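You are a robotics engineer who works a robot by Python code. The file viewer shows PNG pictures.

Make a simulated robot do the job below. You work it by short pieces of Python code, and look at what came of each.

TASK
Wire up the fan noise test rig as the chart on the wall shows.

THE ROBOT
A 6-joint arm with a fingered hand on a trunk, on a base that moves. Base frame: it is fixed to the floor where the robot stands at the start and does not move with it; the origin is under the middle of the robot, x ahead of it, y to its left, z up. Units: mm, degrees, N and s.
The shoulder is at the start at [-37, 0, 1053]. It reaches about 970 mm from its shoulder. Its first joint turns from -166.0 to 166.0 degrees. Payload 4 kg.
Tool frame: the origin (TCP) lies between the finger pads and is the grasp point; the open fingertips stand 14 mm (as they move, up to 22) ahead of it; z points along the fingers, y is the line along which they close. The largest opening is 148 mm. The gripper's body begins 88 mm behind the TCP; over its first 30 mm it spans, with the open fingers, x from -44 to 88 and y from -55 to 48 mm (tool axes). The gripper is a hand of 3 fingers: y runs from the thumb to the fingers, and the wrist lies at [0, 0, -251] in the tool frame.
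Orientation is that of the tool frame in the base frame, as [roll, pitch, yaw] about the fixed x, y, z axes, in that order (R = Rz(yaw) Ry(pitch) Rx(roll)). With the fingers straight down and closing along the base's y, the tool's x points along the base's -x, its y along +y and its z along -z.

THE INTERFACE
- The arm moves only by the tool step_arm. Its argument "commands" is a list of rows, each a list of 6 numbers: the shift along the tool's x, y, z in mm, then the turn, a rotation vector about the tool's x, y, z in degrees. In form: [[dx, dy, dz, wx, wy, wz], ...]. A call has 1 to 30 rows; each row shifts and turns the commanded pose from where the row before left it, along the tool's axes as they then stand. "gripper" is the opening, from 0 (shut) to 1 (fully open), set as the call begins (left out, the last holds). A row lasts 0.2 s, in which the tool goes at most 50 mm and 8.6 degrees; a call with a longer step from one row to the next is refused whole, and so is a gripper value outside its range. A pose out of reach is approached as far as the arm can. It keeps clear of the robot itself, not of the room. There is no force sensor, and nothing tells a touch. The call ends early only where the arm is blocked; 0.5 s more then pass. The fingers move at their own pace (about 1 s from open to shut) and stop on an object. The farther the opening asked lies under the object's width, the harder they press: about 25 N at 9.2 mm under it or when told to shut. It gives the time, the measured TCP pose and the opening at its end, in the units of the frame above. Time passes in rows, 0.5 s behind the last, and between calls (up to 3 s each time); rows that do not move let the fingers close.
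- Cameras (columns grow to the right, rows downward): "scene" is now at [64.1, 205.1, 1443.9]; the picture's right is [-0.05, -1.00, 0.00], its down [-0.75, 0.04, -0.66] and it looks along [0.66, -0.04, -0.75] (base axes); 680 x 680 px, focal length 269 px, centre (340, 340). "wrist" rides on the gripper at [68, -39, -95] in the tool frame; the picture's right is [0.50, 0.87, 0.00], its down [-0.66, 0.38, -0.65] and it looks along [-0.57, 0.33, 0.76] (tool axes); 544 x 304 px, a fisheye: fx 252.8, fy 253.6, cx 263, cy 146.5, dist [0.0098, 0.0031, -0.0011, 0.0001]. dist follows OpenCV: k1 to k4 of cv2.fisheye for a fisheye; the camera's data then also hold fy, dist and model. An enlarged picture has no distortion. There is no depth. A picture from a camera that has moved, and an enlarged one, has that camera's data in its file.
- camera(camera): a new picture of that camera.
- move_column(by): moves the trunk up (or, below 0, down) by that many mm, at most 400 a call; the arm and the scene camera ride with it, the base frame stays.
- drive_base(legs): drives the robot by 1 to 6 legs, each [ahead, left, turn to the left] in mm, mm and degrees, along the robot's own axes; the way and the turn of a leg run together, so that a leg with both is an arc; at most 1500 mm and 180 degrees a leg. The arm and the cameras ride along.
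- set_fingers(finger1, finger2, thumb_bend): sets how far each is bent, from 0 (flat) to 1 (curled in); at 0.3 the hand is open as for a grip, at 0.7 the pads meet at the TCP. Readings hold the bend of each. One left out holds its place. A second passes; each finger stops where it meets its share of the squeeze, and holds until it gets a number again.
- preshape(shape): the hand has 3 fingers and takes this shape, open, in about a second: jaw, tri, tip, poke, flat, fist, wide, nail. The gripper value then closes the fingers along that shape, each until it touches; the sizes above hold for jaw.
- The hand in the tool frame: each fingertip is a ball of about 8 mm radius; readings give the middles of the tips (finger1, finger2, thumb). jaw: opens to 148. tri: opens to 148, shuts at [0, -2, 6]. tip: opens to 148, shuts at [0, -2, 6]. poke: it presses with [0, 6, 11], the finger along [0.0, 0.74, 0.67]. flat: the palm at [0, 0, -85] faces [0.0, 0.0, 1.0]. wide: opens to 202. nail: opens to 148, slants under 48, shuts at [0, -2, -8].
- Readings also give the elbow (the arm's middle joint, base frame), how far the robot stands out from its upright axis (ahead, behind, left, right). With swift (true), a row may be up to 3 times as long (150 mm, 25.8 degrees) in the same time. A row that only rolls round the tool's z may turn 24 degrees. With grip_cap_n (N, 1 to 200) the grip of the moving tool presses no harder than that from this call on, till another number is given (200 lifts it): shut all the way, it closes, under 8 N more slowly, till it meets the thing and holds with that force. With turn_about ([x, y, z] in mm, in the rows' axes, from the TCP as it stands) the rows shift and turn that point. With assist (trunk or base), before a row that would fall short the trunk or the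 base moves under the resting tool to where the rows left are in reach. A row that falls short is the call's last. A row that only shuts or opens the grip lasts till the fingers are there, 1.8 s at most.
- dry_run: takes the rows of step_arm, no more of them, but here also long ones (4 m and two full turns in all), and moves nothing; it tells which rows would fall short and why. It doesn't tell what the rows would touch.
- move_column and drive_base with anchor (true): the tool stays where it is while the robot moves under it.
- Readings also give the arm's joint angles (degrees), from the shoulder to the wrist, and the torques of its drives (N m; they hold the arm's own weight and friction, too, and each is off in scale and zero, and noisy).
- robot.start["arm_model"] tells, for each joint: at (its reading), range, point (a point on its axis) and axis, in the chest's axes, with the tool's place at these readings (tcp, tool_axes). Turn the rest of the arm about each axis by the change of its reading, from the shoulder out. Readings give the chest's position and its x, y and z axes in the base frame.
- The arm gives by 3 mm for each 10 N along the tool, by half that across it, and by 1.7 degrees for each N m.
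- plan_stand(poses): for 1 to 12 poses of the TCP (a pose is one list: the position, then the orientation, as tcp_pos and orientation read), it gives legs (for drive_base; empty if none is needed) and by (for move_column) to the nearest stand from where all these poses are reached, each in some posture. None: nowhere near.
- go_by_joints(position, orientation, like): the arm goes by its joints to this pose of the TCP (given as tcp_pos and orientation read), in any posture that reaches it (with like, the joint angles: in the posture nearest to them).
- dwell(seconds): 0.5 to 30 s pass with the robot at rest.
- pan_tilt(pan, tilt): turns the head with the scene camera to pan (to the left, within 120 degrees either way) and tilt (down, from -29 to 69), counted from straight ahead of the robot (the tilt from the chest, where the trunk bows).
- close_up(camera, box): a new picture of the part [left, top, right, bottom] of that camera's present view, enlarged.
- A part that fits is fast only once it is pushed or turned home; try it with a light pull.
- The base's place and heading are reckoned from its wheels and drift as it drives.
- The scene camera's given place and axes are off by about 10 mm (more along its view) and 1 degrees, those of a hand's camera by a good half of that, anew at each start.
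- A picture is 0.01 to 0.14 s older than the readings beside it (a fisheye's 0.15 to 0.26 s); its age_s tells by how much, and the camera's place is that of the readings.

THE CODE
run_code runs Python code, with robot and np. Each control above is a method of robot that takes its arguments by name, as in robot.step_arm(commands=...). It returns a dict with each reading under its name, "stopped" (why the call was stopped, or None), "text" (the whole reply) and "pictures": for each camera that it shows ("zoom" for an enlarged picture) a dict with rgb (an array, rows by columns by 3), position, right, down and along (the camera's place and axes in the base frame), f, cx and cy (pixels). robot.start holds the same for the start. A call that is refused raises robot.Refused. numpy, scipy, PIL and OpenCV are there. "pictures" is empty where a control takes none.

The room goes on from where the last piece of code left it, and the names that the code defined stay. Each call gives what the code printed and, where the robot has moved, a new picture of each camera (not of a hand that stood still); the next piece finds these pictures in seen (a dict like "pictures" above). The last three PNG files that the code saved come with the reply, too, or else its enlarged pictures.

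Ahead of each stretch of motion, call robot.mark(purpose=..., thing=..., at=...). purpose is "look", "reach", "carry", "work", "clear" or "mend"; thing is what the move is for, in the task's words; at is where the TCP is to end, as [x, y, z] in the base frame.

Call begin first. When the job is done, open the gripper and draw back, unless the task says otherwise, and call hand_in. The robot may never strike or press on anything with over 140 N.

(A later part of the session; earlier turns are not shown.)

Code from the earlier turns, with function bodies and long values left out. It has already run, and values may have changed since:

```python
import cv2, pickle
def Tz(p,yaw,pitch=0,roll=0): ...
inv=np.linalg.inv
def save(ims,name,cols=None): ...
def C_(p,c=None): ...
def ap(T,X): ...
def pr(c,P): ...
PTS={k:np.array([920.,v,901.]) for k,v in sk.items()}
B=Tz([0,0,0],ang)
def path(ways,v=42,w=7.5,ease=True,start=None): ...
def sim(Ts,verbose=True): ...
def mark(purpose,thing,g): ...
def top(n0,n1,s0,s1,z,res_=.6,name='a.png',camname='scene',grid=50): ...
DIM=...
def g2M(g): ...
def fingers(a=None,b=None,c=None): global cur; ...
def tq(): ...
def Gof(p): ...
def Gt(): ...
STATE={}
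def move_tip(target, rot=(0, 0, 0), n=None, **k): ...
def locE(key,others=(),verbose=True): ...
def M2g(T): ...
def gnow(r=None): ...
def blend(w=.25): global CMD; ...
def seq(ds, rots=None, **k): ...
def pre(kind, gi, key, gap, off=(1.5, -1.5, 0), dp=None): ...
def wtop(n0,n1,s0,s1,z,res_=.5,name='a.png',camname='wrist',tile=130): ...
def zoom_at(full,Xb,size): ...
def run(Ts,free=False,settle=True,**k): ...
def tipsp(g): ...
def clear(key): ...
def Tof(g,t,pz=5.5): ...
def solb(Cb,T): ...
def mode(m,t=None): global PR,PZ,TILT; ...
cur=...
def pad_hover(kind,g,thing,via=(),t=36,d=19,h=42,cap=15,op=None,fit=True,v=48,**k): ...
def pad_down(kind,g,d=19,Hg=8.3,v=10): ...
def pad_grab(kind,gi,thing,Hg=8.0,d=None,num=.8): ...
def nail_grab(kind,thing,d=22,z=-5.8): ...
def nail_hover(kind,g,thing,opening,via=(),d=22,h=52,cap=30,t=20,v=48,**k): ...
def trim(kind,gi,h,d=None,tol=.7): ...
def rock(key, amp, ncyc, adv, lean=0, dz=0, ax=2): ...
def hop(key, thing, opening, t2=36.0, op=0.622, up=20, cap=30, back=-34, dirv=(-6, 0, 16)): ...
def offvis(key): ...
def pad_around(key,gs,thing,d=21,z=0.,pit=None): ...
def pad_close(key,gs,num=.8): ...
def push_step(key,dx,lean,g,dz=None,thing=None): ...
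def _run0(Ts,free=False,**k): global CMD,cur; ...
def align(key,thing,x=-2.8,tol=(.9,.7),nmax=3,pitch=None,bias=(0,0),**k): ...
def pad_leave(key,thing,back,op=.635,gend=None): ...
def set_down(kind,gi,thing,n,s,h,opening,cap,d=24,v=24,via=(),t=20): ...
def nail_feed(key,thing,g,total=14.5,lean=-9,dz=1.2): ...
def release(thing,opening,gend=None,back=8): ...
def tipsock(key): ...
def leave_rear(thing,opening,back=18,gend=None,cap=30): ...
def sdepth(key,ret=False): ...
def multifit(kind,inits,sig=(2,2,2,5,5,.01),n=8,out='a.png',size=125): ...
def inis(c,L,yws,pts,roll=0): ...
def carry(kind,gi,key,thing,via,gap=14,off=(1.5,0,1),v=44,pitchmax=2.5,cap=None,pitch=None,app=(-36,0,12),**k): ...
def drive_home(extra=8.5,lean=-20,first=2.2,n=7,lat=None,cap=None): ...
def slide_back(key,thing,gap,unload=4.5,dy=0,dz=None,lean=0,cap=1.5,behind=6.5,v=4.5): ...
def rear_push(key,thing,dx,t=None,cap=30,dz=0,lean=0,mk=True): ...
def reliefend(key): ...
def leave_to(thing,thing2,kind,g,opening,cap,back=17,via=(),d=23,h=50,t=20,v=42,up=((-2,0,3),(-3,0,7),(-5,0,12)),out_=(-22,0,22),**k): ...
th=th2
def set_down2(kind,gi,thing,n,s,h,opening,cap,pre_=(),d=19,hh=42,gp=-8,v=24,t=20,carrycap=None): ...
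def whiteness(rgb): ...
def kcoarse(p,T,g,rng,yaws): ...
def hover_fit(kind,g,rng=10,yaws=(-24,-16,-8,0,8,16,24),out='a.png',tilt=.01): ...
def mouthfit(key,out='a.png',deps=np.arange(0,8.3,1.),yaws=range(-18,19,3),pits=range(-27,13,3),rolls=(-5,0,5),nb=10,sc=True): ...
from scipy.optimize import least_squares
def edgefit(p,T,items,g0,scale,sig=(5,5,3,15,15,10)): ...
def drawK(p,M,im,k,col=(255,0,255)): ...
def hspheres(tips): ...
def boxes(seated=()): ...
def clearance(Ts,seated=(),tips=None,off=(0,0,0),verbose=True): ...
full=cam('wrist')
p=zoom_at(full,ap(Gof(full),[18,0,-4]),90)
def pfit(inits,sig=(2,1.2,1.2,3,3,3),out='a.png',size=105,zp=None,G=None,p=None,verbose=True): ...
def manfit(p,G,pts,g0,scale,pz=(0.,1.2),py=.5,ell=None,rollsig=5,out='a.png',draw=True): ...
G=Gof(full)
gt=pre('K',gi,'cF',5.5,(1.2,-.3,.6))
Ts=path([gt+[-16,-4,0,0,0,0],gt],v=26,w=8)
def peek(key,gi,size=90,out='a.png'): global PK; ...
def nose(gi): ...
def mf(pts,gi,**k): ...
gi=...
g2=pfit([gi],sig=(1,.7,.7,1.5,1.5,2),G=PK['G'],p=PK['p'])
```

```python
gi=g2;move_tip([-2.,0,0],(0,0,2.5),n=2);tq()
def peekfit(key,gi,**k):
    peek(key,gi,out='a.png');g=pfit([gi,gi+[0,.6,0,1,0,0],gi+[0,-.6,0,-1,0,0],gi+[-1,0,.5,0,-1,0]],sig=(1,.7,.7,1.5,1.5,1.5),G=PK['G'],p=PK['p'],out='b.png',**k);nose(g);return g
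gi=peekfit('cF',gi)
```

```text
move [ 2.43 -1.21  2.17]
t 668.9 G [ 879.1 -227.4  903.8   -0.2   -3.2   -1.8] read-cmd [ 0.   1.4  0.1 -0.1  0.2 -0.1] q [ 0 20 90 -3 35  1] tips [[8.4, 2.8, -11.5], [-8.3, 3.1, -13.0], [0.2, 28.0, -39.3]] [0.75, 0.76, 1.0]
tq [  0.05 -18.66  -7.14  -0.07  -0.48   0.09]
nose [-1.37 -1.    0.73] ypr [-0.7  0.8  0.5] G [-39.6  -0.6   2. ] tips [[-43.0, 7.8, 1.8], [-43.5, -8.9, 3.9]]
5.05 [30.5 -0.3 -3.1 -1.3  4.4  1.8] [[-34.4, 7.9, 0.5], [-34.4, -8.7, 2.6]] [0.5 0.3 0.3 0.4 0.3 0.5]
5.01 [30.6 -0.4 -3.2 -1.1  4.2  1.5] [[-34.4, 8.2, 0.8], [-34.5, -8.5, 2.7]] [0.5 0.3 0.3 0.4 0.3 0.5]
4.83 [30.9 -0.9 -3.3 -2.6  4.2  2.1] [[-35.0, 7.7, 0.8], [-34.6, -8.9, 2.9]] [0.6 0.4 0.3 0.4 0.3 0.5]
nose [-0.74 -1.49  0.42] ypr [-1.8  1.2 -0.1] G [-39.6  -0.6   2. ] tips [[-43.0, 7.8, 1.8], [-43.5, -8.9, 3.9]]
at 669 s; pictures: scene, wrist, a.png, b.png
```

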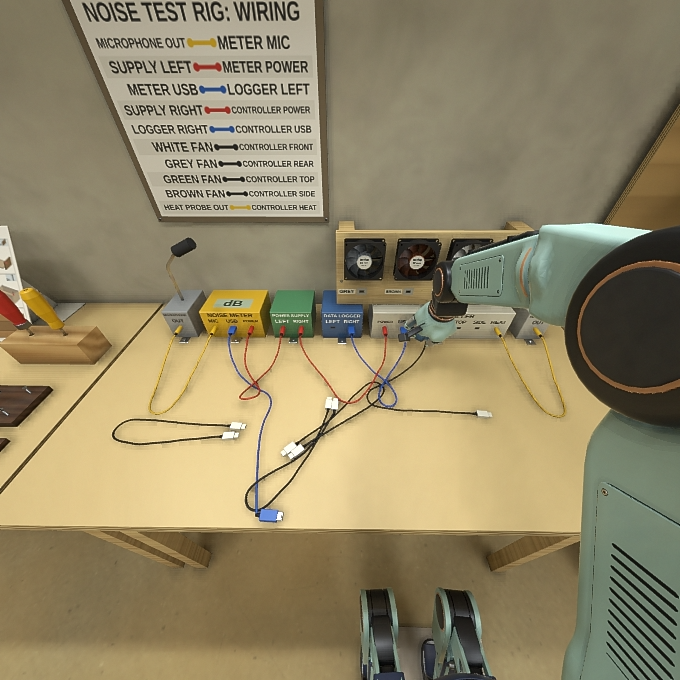

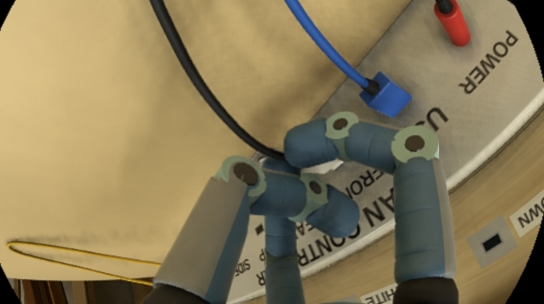

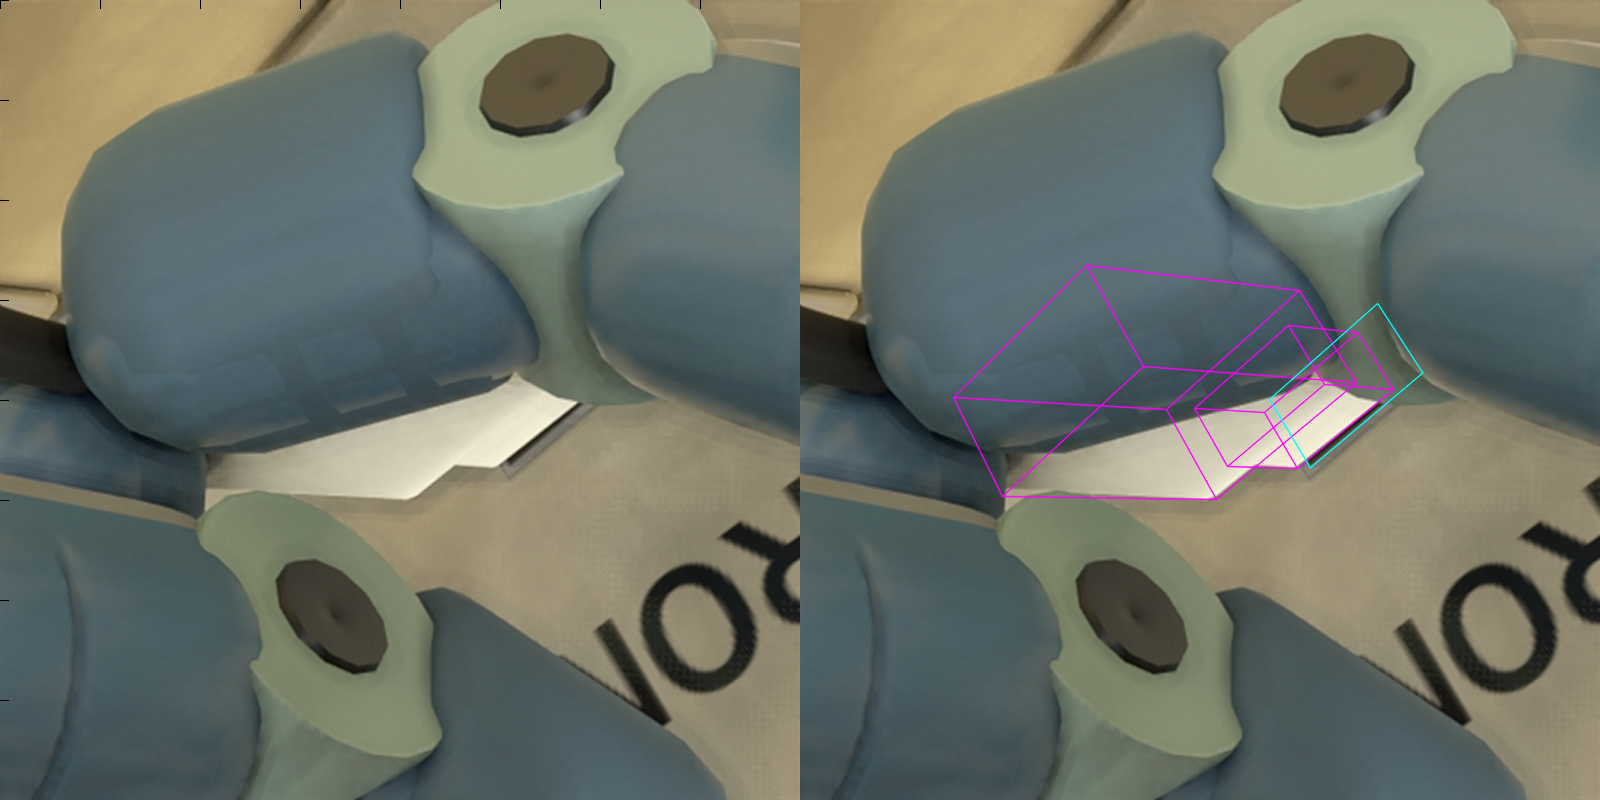

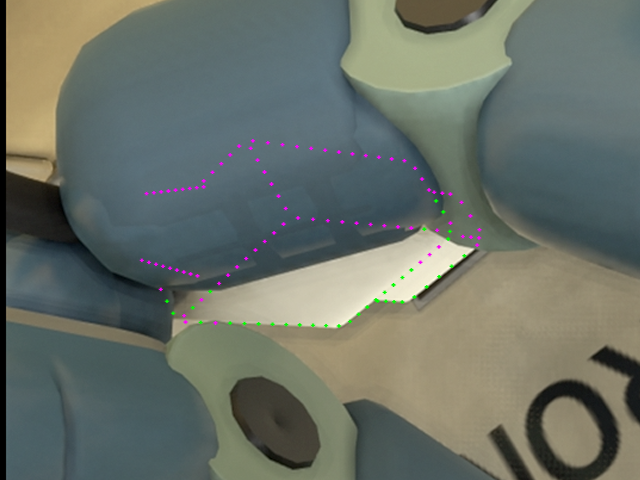

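```python
mark('work',th,gnow()+[28,1,0,0,-6,0])
seq([[-.3,1.4,-.6],[1.5,.1,-.1],[1.5,0,0],[1.3,0,0]],grip_cap_n=5);tq()
gi=peekfit('cF',gi)
```

```text
t 670.0 G [ 883.1 -225.9  903.1   -0.2   -3.2   -1.8] read-cmd [ 0.9 -0.2 -0.8 -0.1  0.2 -0.1] q [ 0 20 90 -3 35  2] tips [[9.7, 3.0, -12.1], [-9.6, 3.3, -12.6], [-0.5, 27.3, -39.9]] [0.75, 0.75, 1.0]
tq [ -0.07 -18.93  -7.52   0.    -0.41   0.04]
nose [ 2.38  0.11 -0.34] ypr [-1.8  1.3 -0.1] G [-36.5   1.    1.3] tips [[-40.0, 10.7, 1.7], [-40.1, -8.6, 3.0]]
5.45 [31.3 -1.9 -3.4 -3.7  3.7  1. ] [[-35.7, 9.4, 1.9], [-34.4, -9.9, 2.9]] [0.5 0.3 0.3 0.4 0.3 0.5]
5.42 [31.1 -1.8 -3.3 -3.5  3.6  0.8] [[-35.5, 9.4, 1.9], [-34.2, -9.9, 2.8]] [0.5 0.3 0.3 0.4 0.3 0.5]
5.38 [30.6 -1.3 -3.  -3.   3.6  0.8] [[-34.9, 9.3, 1.7], [-33.8, -10.0, 2.6]] [0.5 0.3 0.3 0.4 0.3 0.4]
nose [ 3.08 -1.88 -0.45] ypr [-4.2  0.5 -0.8] G [-36.5   1.    1.3] tips [[-40.0, 10.7, 1.7], [-40.1, -8.6, 3.0]]
at 670 s; pictures: scene, wrist, a.png, b.png
```

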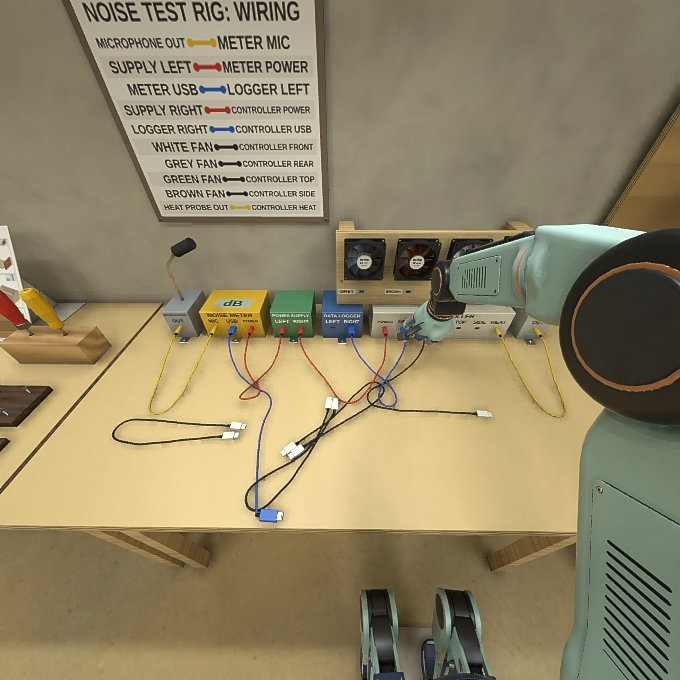

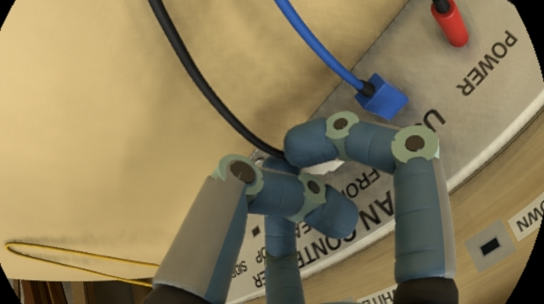

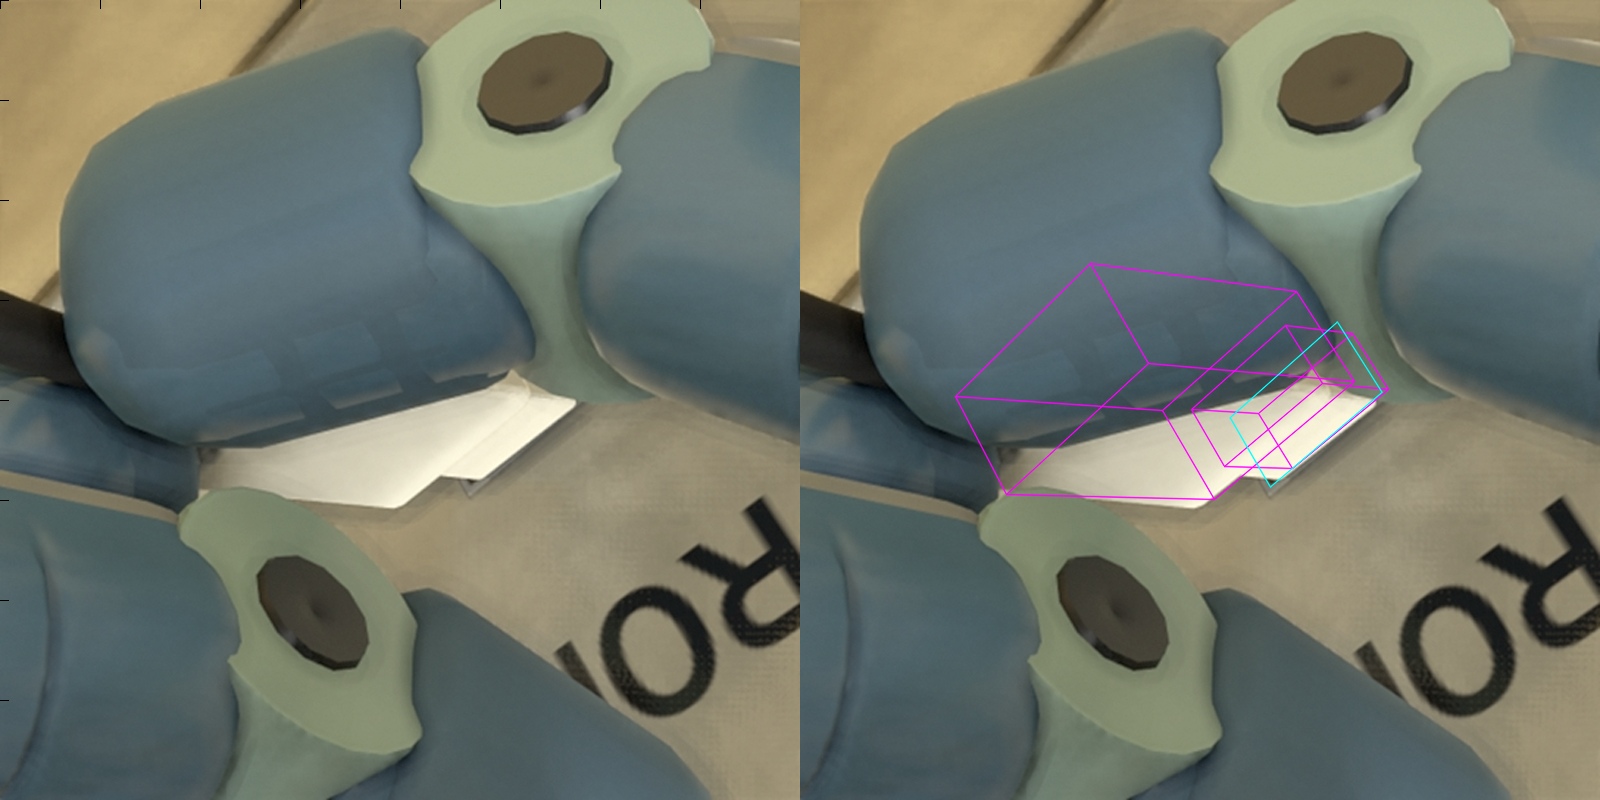

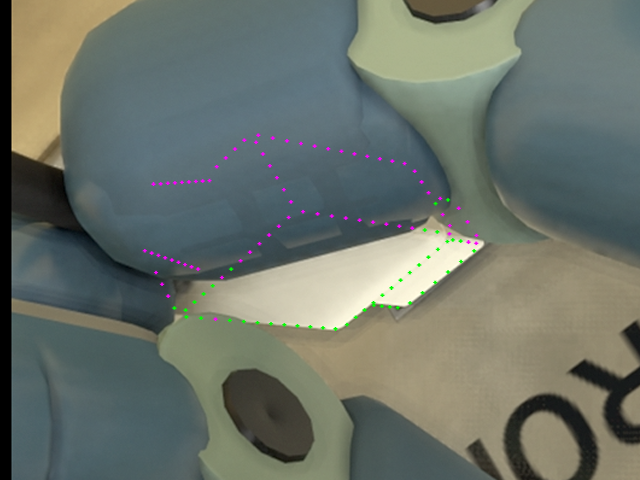

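```python
pts=[('FR',(396,509)),('PR',(480,481)),('PL',(578,402)),('right',(300,500)),('right',(370,507)),('right',(203,490.5)),('front',(436,479)),('pright',(445,477.5)),('pfront',(520,450)),('pfront',(565,414))]
g3=mf(pts,gi,py=3,pz=(1,3))
o=ap(PK['E']@inv(B),PK['p']['position'])-PTS['cF'];v=STATE['tip']-o;v/=v[0];print('ray',v.round(2))
for x in(0,-1,-2):print((STATE['tip']+v*(x-STATE['tip'][0])).round(1))
```

```text
g [27.6  0.3 -1.5 -2.8  2.8  1.8] sd [1.8 1.1 1.  1.2 1.  0.9] nose sd [1.82 1.09 0.97] res 1.3 [[-31.6, 7.9, 0.7], [-30.6, -11.3, 1.9]]
nose [-0.64  0.52  1.28] ypr [-3.3 -0.3 -0. ] G [-36.5   1.    1.3] tips [[-40.0, 10.7, 1.7], [-40.1, -8.6, 3.0]]
ray [ 1.   -0.65 -0.53]
[0.  0.1 0.9]
[-1.   0.8  1.5]
[-2.   1.4  2. ]
at 670 s; pictures: none, as the robot has not moved
```

```python
seq([[0,-.8,-1.5],[1.3,0,0],[1.3,0,0],[1.2,0,0]]);tq()
gi=g3;peek('cF',gi)
```

```text
t 671.4 G [ 886.9 -226.7  901.6   -0.2   -3.2   -1.8] read-cmd [-0.2  1.  -0.3 -0.1  0.1 -0.1] q [ 0 21 89 -3 35  1] tips [[8.0, 1.9, -13.2], [-9.6, 2.2, -13.0], [-0.5, 27.3, -39.9]] [0.76, 0.75, 1.0]
tq [  0.13 -19.15  -8.63   0.02  -0.87   0.03]
nose [ 2.88 -0.85 -0.14] ypr [-3.3 -0.3 -0. ] G [-32.9  -0.4  -0.1] tips [[-37.9, 7.7, 1.0], [-37.7, -9.9, 1.6]]
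at 671 s; pictures: scene, wrist, a.png
```

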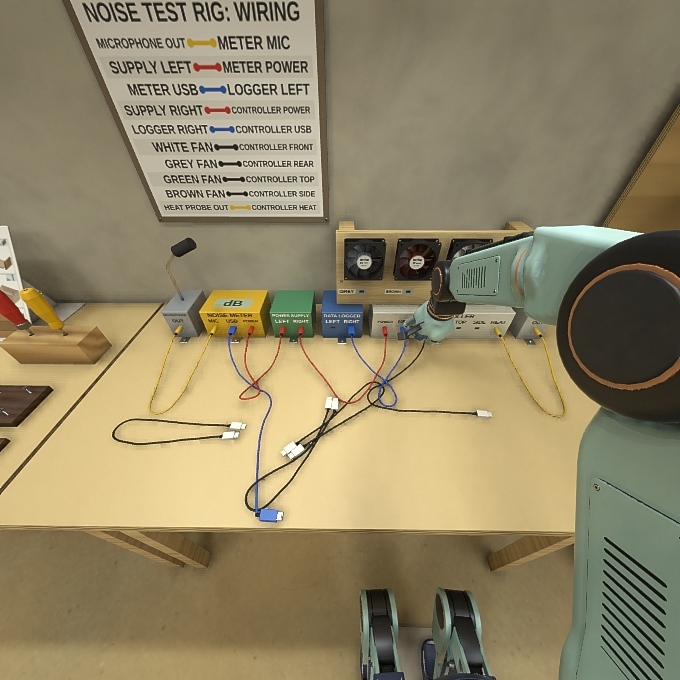

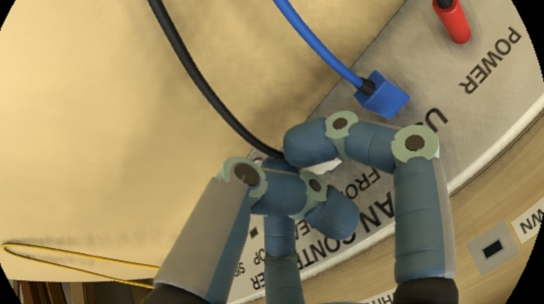

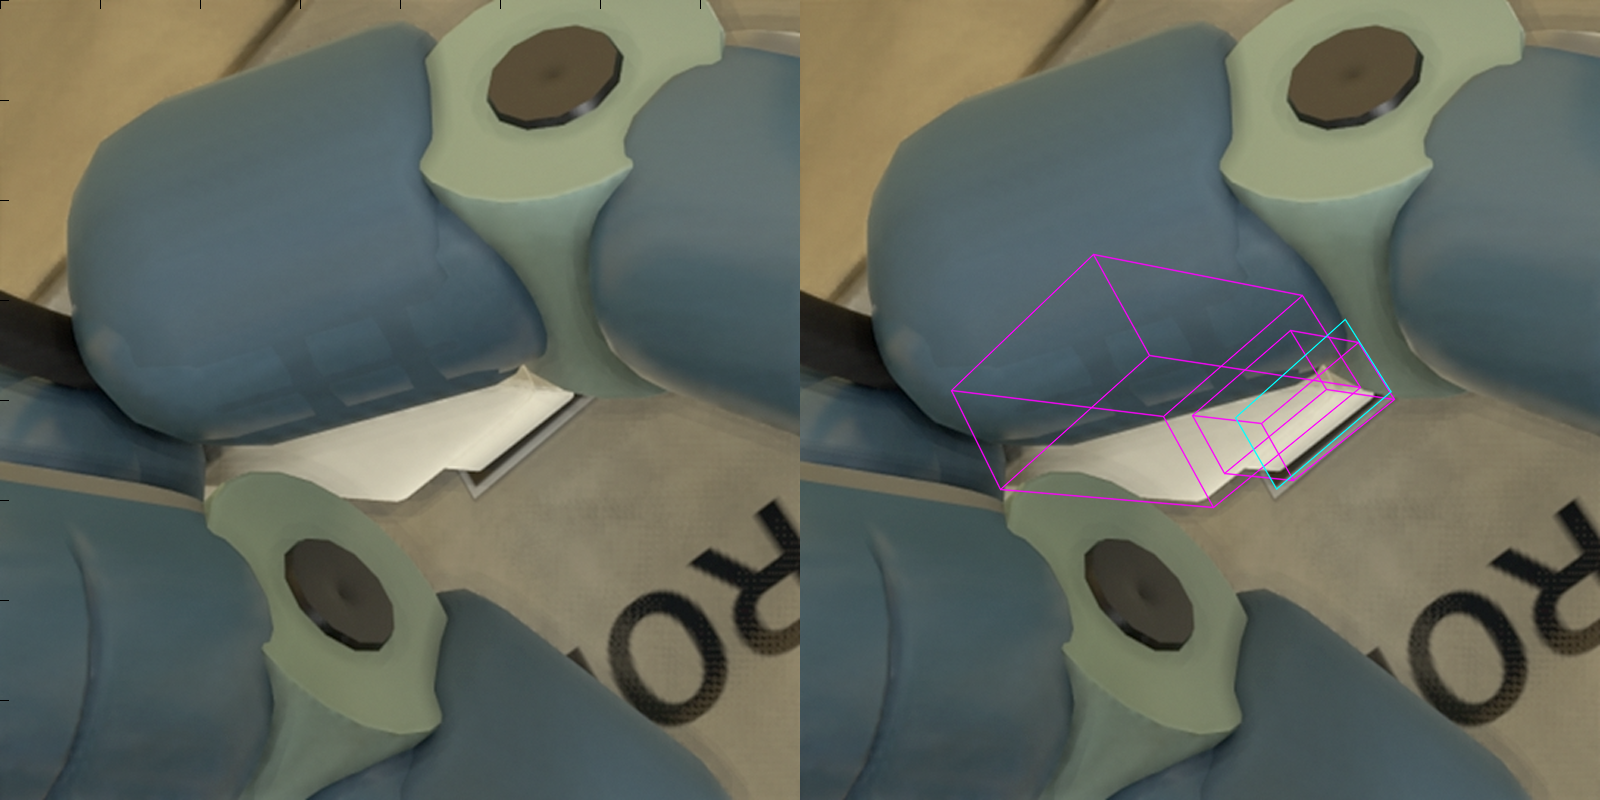

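```python
def onplane(uv,ax,val):
    p=PK['p'];c=C_(p);uv=np.array(uv,float)*p['rgb'].shape[0]/800;T=B@inv(PK['E'])@Tz(PTS[PK['key']],0)
    def f(a):X=np.insert(a,ax,val);return pr(c,ap(T,X))-uv
    return np.insert(least_squares(f,[0.,0.]).x,ax,val)
a=onplane((480,471),0,0);b=onplane((575,396),0,0);print(a,b,np.linalg.norm(a-b))
for uv in((476,487),(585,398),(462,470)):print('hole',onplane(uv,0,0))
for uv in((402,502),(208,485)):print([onplane(uv,2,a[2]+1.42+d).round(1) for d in(-.5,0,.5,1.5)])
```

```text
[ 0.   -4.84  2.32] [0.   4.67 2.67] 9.516571741168846
hole [ 0.   -5.79  3.05]
hole [0.   5.23 3.26]
hole [ 0.   -6.1   1.36]
[array([-6.4, -7.6,  3.2]), array([-7.5, -6.9,  3.7]), array([-8.5, -6.2,  4.2]), array([-10.6,  -4.8,   5.2])]
[array([-26.7,  -6.2,   3.2]), array([-27.6,  -5.5,   3.7]), array([-28.5,  -4.8,   4.2]), array([-30.2,  -3.5,   5.2])]
at 671 s; pictures: none, as the robot has not moved
```

```python
seq([[2,.4,-.2],[2,.3,0],[2,0,0],[2,0,0]]);tq()
gi=gi+[-6,0,0,0,0,0];peek('cF',gi)
```

```text
t 672.6 G [ 894.9 -226.   901.4   -0.2   -3.2   -1.8] read-cmd [-1.2  0.3 -0.6 -0.1  0.1 -0.1] q [ 0 22 87 -3 36  2] tips [[8.8, -0.2, -13.0], [-9.4, -1.3, -13.6], [0.2, 25.5, -41.1]] [0.76, 0.76, 0.99]
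tq [  0.02 -20.55  -9.85  -0.1   -1.92   0.07]
nose [ 3.69  0.1  -0.93] ypr [-3.3 -0.3 -0. ] G [-26.1   0.5  -0.6] tips [[-32.9, 9.4, -0.5], [-34.4, -8.8, 0.2]]
at 673 s; pictures: scene, wrist, a.png
```

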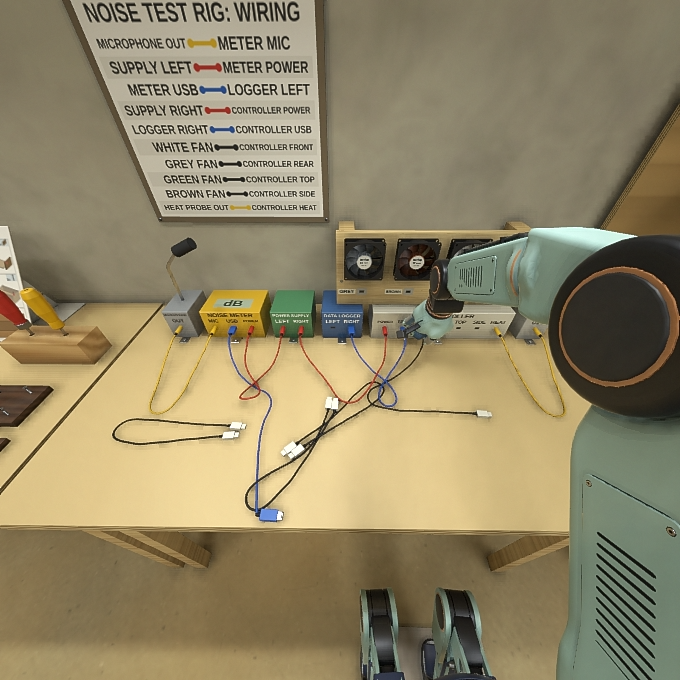

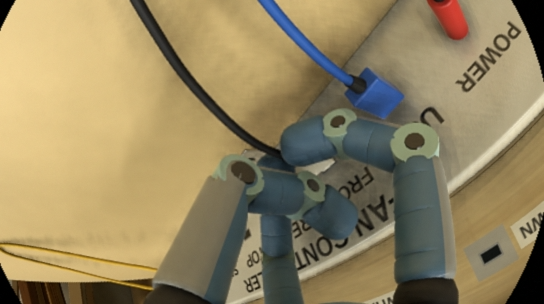

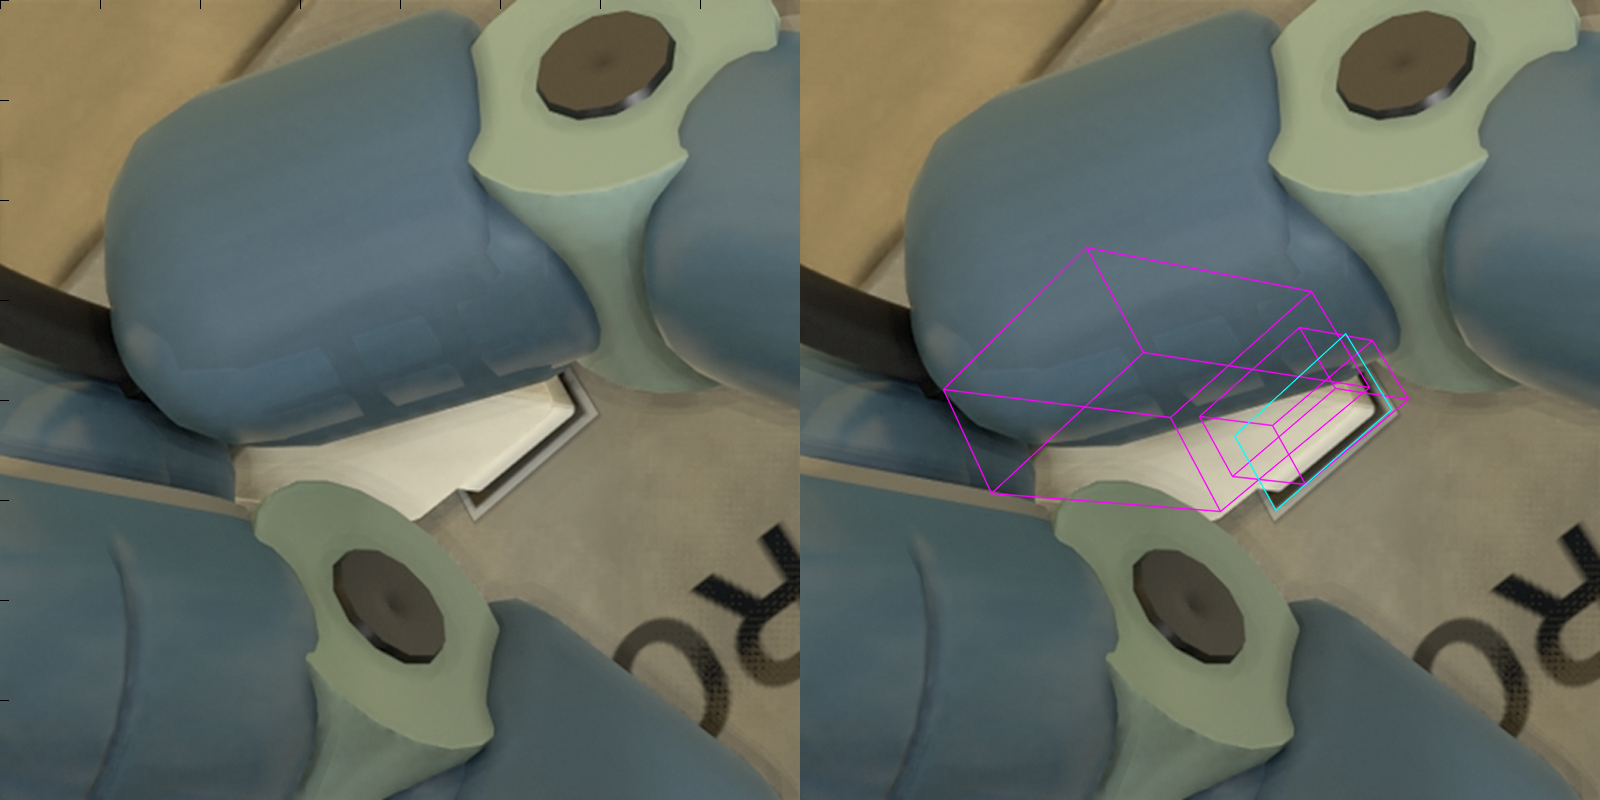

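```python
seq([[2.2,0,.45]]*5,[(0,-1.8,0)]*5,grip_cap_n=30);tq()
gi=np.array([13.5,0,-2.5,0,12,2.]);peek('cF',gi);clear('cF')
```

```text
t 674.1 G [ 905.9 -226.   903.7   -0.2  -12.2   -1.8] read-cmd [-4.4 -1.  -0.8 -0.3  0.3 -0.2] q [ 0 20 94 -5 22  4] tips [[8.8, -2.3, -15.3], [-9.3, -3.0, -14.1], [-0.3, 27.6, -40.7]] [0.77, 0.77, 1.0]
tq [ -0.25 -20.45 -12.26   0.06  -3.13   0.02]
nose [ 4.06 -0.22  2.34] ypr [-0.9  0.2 -0.1] G [-17.9   0.1   2. ] tips [[-27.6, 9.0, 1.9], [-27.8, -9.1, 1.1]]
face clearance 5.7 34 [-16.7   1.4  38.1]
at 674 s; pictures: scene, wrist, a.png
```

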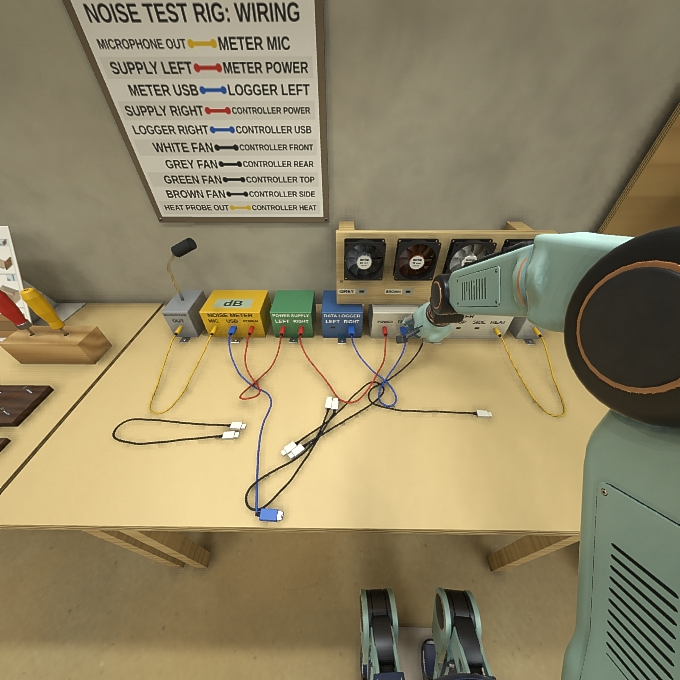

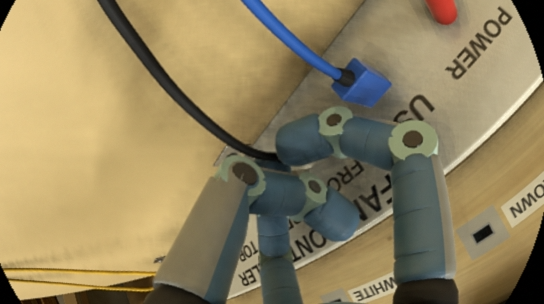

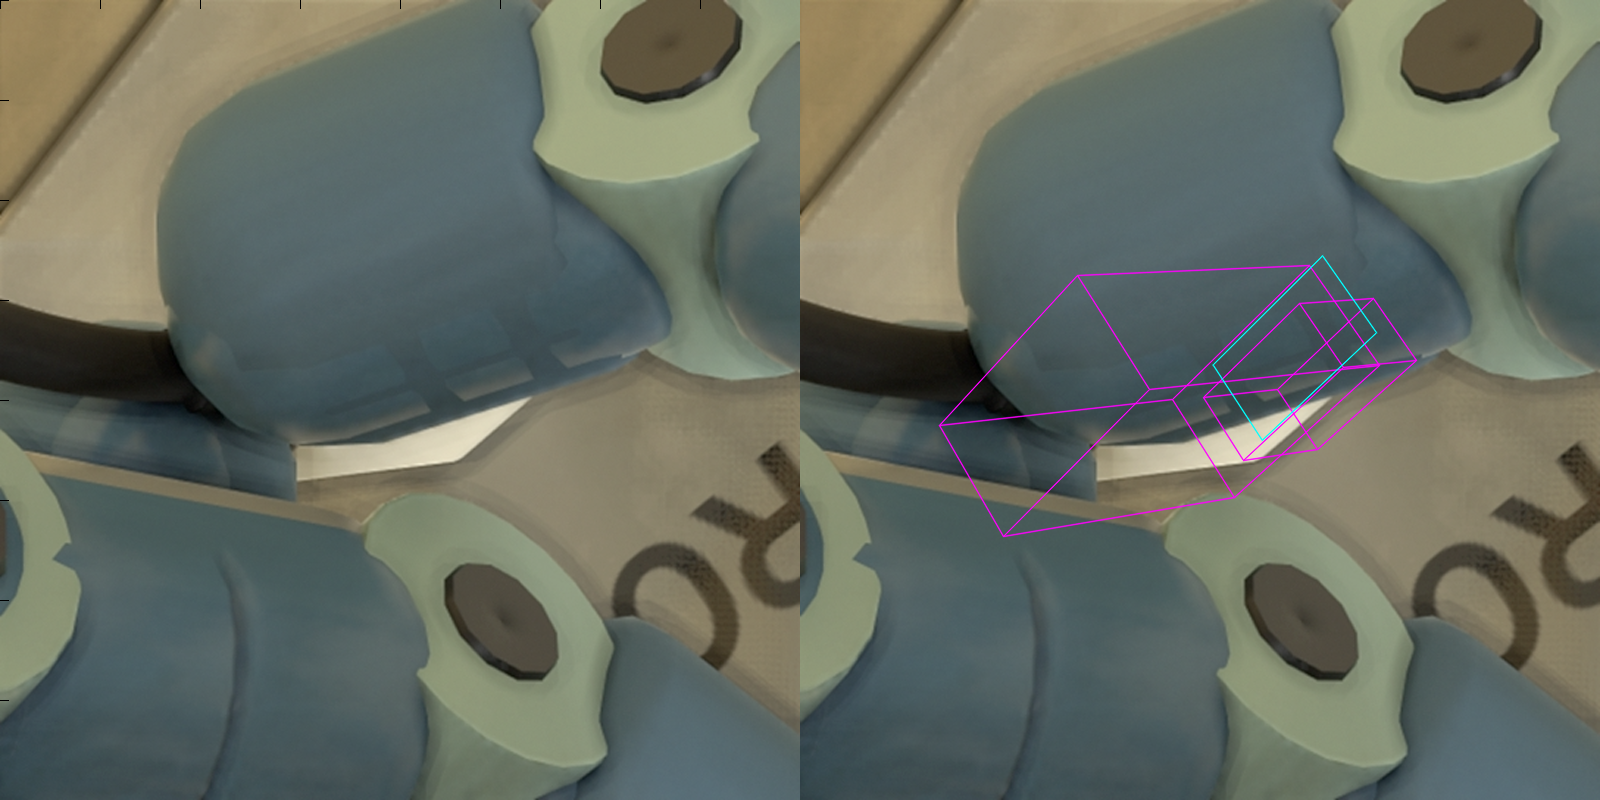

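```python
print([onplane((457,462),2,z).round(1) for z in(3.5,3.9,4.3)],onplane((457,462),0,0),onplane((528,399),0,0))
```

```text
[array([ 1.5, -8.2,  3.5]), array([ 0.4, -7.4,  3.9]), array([-0.7, -6.7,  4.3])] [ 0.   -7.14  4.05] [0.   0.17 4.21]
at 674 s; pictures: none, as the robot has not moved
```

```python
top(460,900,-340,260,866,res_=.45,name='a.png');top(560,780,-160,130,866,res_=.24,name='b.png');None
```

```text
px->n=900-0.45*y, s=260-0.45*x
px->n=780-0.24*y, s=130-0.24*x
at 674 s; pictures: a.png, b.png
```

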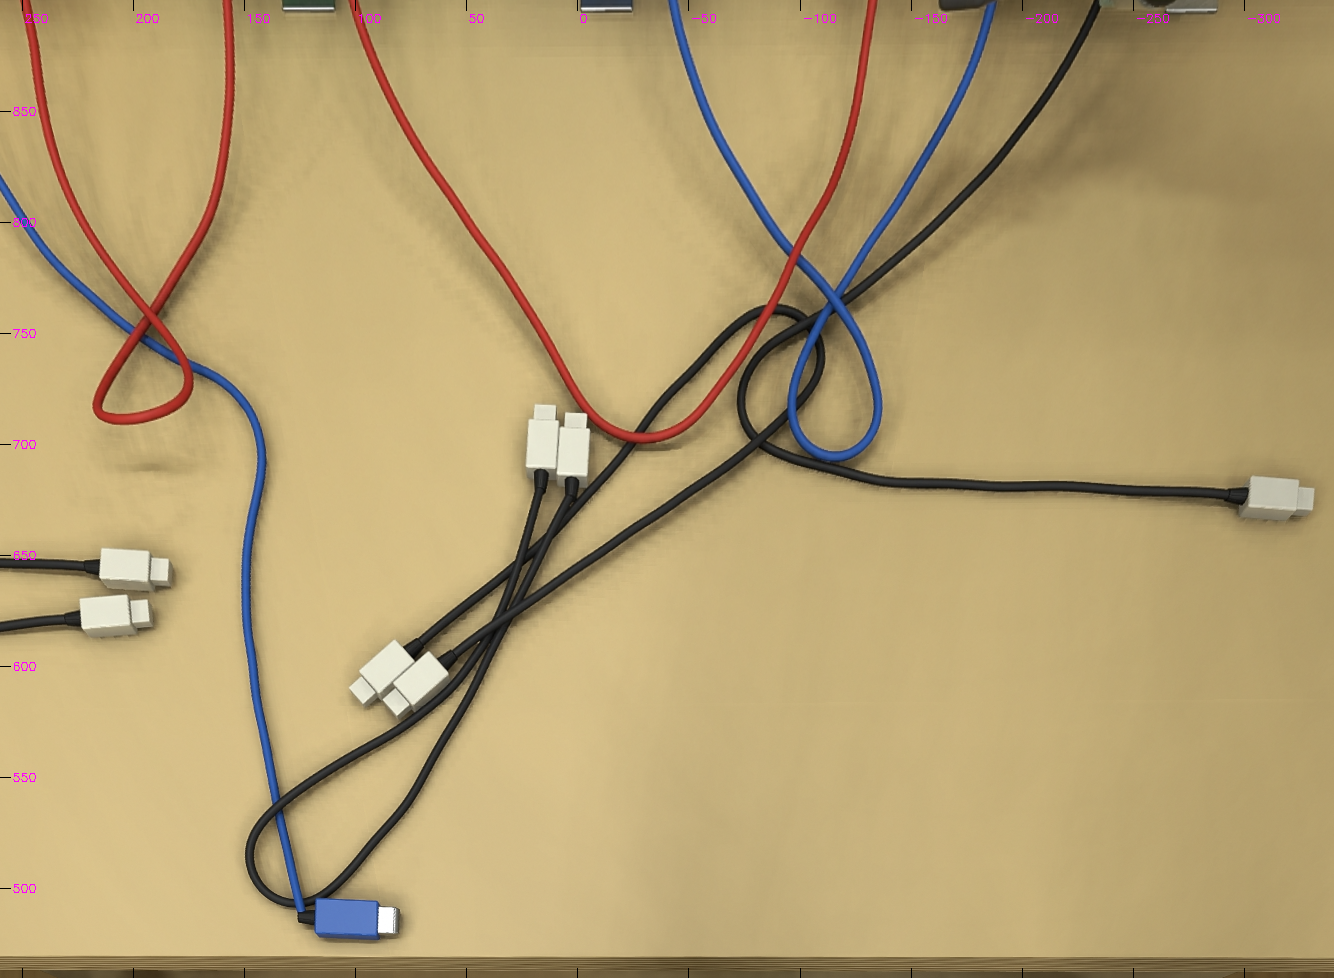

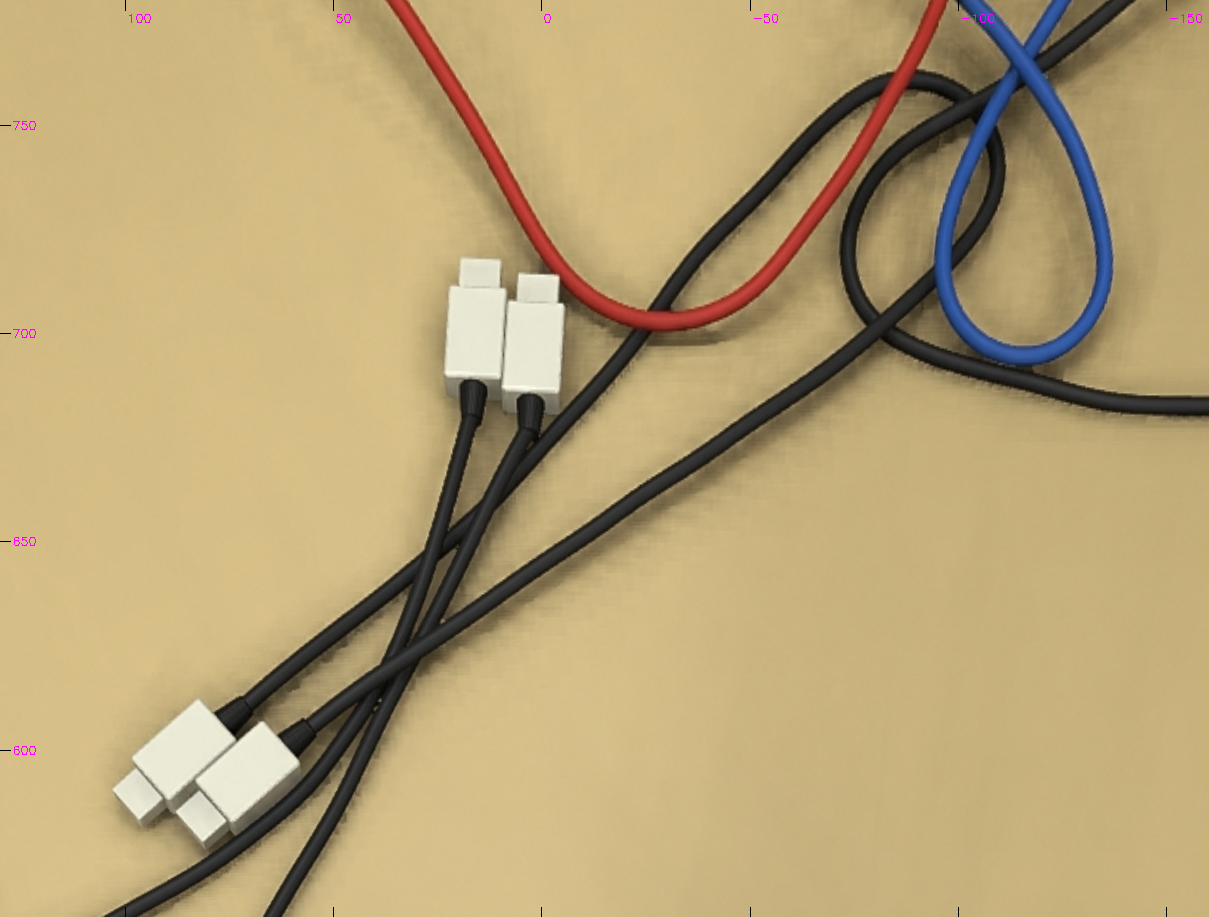

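```python
def leave(thing,thing2,gh,opening,cap,back=17,via=(),t=20,v=42,up=((-2,0,3),(-3,0,7),(-5,0,12)),out_=(-22,0,22),at=None,seated=()):
    g0=gnow();mark('clear',thing,g0+[-back-10,0,22,0,0,0])
    n=int(np.ceil(back/6.5));seq([[-back/n,0,.1]]*n+[list(u) for u in up],settle=False,grip_cap_n=1.5)
    mode('nail',t);g2=gnow()
    Ts=path([g2+[*out_,0,-g2[4]*.4,0],*via,gh],v=v,w=8)
    if not sim(Ts)[0]:return False
    mark('reach',thing2,gh if at is None else at);run(Ts,gripper=opening,grip_cap_n=cap,free=True,settle=False);fingers(None,1.0,None);blend(.3);return True
th2='second black lead'
leave(th,th2,np.array([660,-27,912,-53,0,0.]),.15,20,back=18,via=[[770,-140,965,-25,0,0]],at=[660,-27,870,-53,0,0]);th=th2
wtop(600,730,-90,70,864,res_=.25,name='a.png');save(sdepth('cF'),'b.png')
```

```text
t 675.8 G [ 877.9 -226.   926.    -0.2  -12.2   -1.8] read-cmd [ 1.   0.1 -0.2 -0.   0.2 -0.3] q [ 0 15 98 -4 23  3] tips [[8.5, 0.5, -12.8], [-7.3, 0.4, -13.3], [0.0, 25.3, -43.4]] [0.76, 0.76, 1.0]
sim ok True n 10 end [-39.   9. 110. -33.  57. 110.   0.] min [-39.   4.  97. -33.  23.   2.   0.] max [  0.  15. 110.  -3.  57. 110.   0.] min|J6| 23.0 maxstep [ 6.  3.  2.  6.  7. 15.]
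t 678.3 G [659.8 -26.9 912.1 -53.   -0.1  -0.1] read-cmd [-0.7  0.3  0.2 -0.  -0.2 -0.1] q [-39   9 110 -33  58 110] tips [[16.3, 10.4, -7.6], [-16.1, 9.5, -7.5], [0.0, -19.4, -8.0]] [0.7, 0.7, 0.57]
t 679.5 G [659.8 -26.9 912.1 -53.   -0.1  -0.1] read-cmd [-0.5  0.1  0.4  0.1 -0.2 -0.1] q [-39   9 110 -33  58 110] tips [[16.3, 10.4, -7.6], [-16.1, 9.5, -7.5], [0.9, 20.4, -30.6]] [0.7, 0.7, 0.92]
tips in G [[5.0, 16.3, -0.8], [4.1, -16.1, -1.2], [6.5, 0.9, 24.3]]
px->n=730-0.25*y, s=70-0.25*x
cF [ 0.94 -0.09 -0.   -2.9  -2.    0.  ] 2.0
at 679 s; pictures: scene, wrist, a.png, b.png
```

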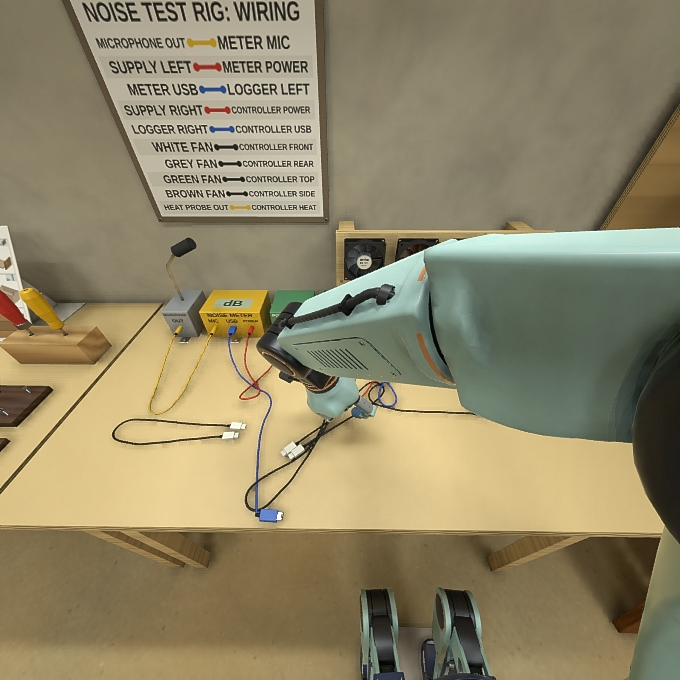

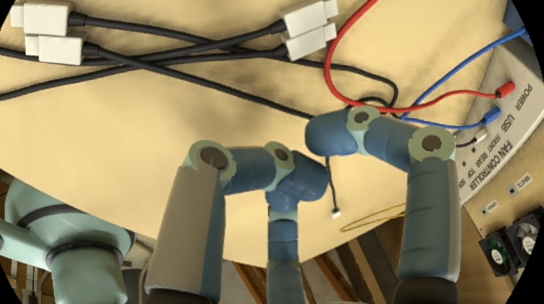

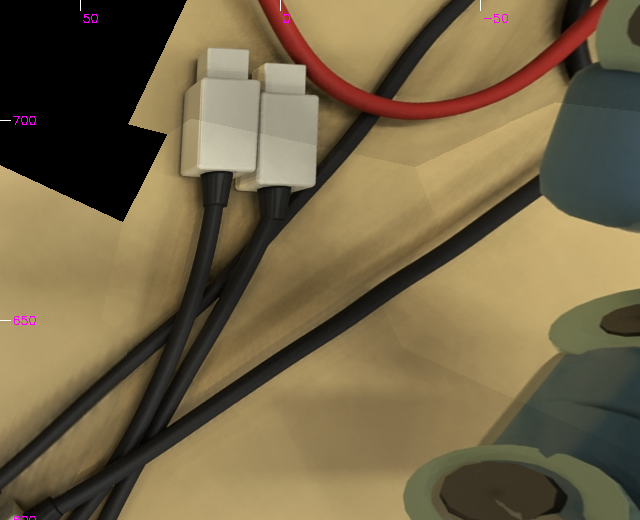

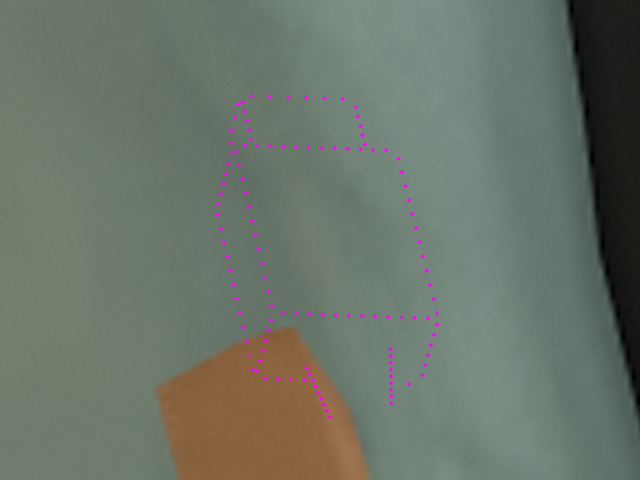

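```python
Ts=path([[662,-33.5,884,-55,0,0],[662.3,-34,870.2,-55,0,0]],v=14,w=8);run(Ts,settle=False);tq();fingers(.97,None,.97);tq()
mark('carry',th,[640,-235,872,62,0,0]);run(path([[662.3,-34,876,-55,0,0],[660,-42,905,-52,0,0]],v=12,w=8))
```

```text
t 681.0 G [662.3 -34.  870.2 -55.    0.    0. ] read-cmd [ 0.3  0.8 -0.3  0.2  0.2  0.1] q [-37  12 112 -35  52 114] tips [[16.3, 10.4, -7.6], [-16.1, 9.5, -7.5], [-0.7, 28.4, -40.9]] [0.7, 0.7, 1.0]
tq [ -1.33 -14.09  -5.32  -0.12  -0.02   0.08]
t 681.9 G [662.3 -34.  870.2 -55.    0.    0. ] read-cmd [-0.1  1.4  0.8  0.2  0.2  0.2] q [-37  12 112 -35  52 114] tips [[12.0, 7.7, -6.9], [-11.6, 7.4, -7.3], [-0.4, 27.7, -42.4]] [0.72, 0.71, 1.0]
tips in G [[2.7, 12.0, -2.3], [2.2, -11.6, -2.1], [9.3, -0.4, 37.9]]
tq [ -1.36 -11.9   -4.03   0.16  -0.08   0.08]
t 683.4 G [660. -42. 905. -52.   0.   0.] read-cmd [ 0.4  0.6 -0.6 -0.   0.1  0.2] q [-36   8 112 -34  54 108] tips [[13.6, 7.1, -3.5], [-15.4, 6.5, -3.5], [0.3, 28.0, -40.4]] [0.69, 0.7, 1.0]
at 683 s; pictures: scene, wrist
```

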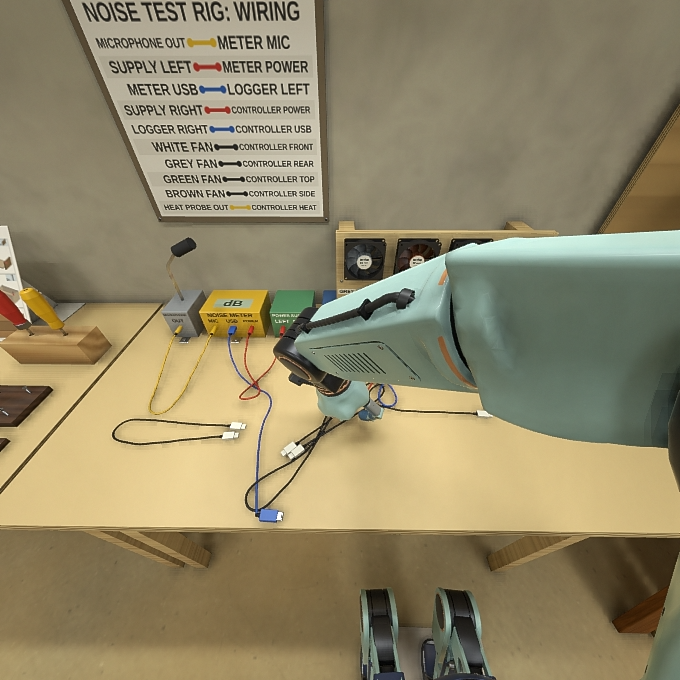

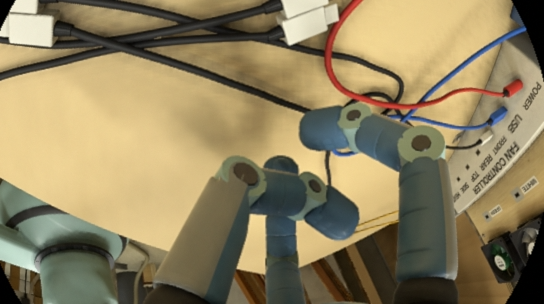

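```python
DIM['K']={'L':21.8,'W':14.0,'H':7.8,'Lp':8.1,'Wp':9.8,'Hp':5.0,'Lr':7.5,'r1':3.6,'r2':2.5}
g1=hover_fit('K',np.array([709,15,865.3,-3,0,0.]),rng=3,yaws=(-4,0,4))
g2=hover_fit('K',np.array([584,81,865.3,130,0,0.]),rng=3,yaws=(-4,0,4),out='b.png')
```

```text
Traceback (most recent call last):
  File "code410", line 2, in <module>
    g1=hover_fit('K',np.array([709,15,865.3,-3,0,0.]),rng=3,yaws=(-4,0,4))
  File "code372", line 18, in hover_fit
    GEO[0]=False;full=cam('wrist');T=Bpic(full);p=zoom_at(full,ap(T@g2M(g),[-10,0,0]),110+2.5*rng);C=kcoarse(p,T,g,rng,np.arange(min(yaws),max(yaws)+.1,4))
                                                                                                     ~~~~~~~^^^^^^^^^^^^^^^^^^^^^^^^^^^^^^^^^^^^^^^^^^^^^^^
  File "code372", line 4, in kcoarse
    W,Dk=whiteness(p['rgb']);f=p['rgb'].astype('f4');tan=np.clip(((f[...,0]-f[...,2])/(f[...,0]+8)-.24)/.08,0,1);D=DIM['K'];c=C_(p);H_,W_=W.shape
                   ~^^^^^^^
TypeError: 'NoneType' object is not subscriptable
at 683 s; pictures: none, as the robot has not moved
```

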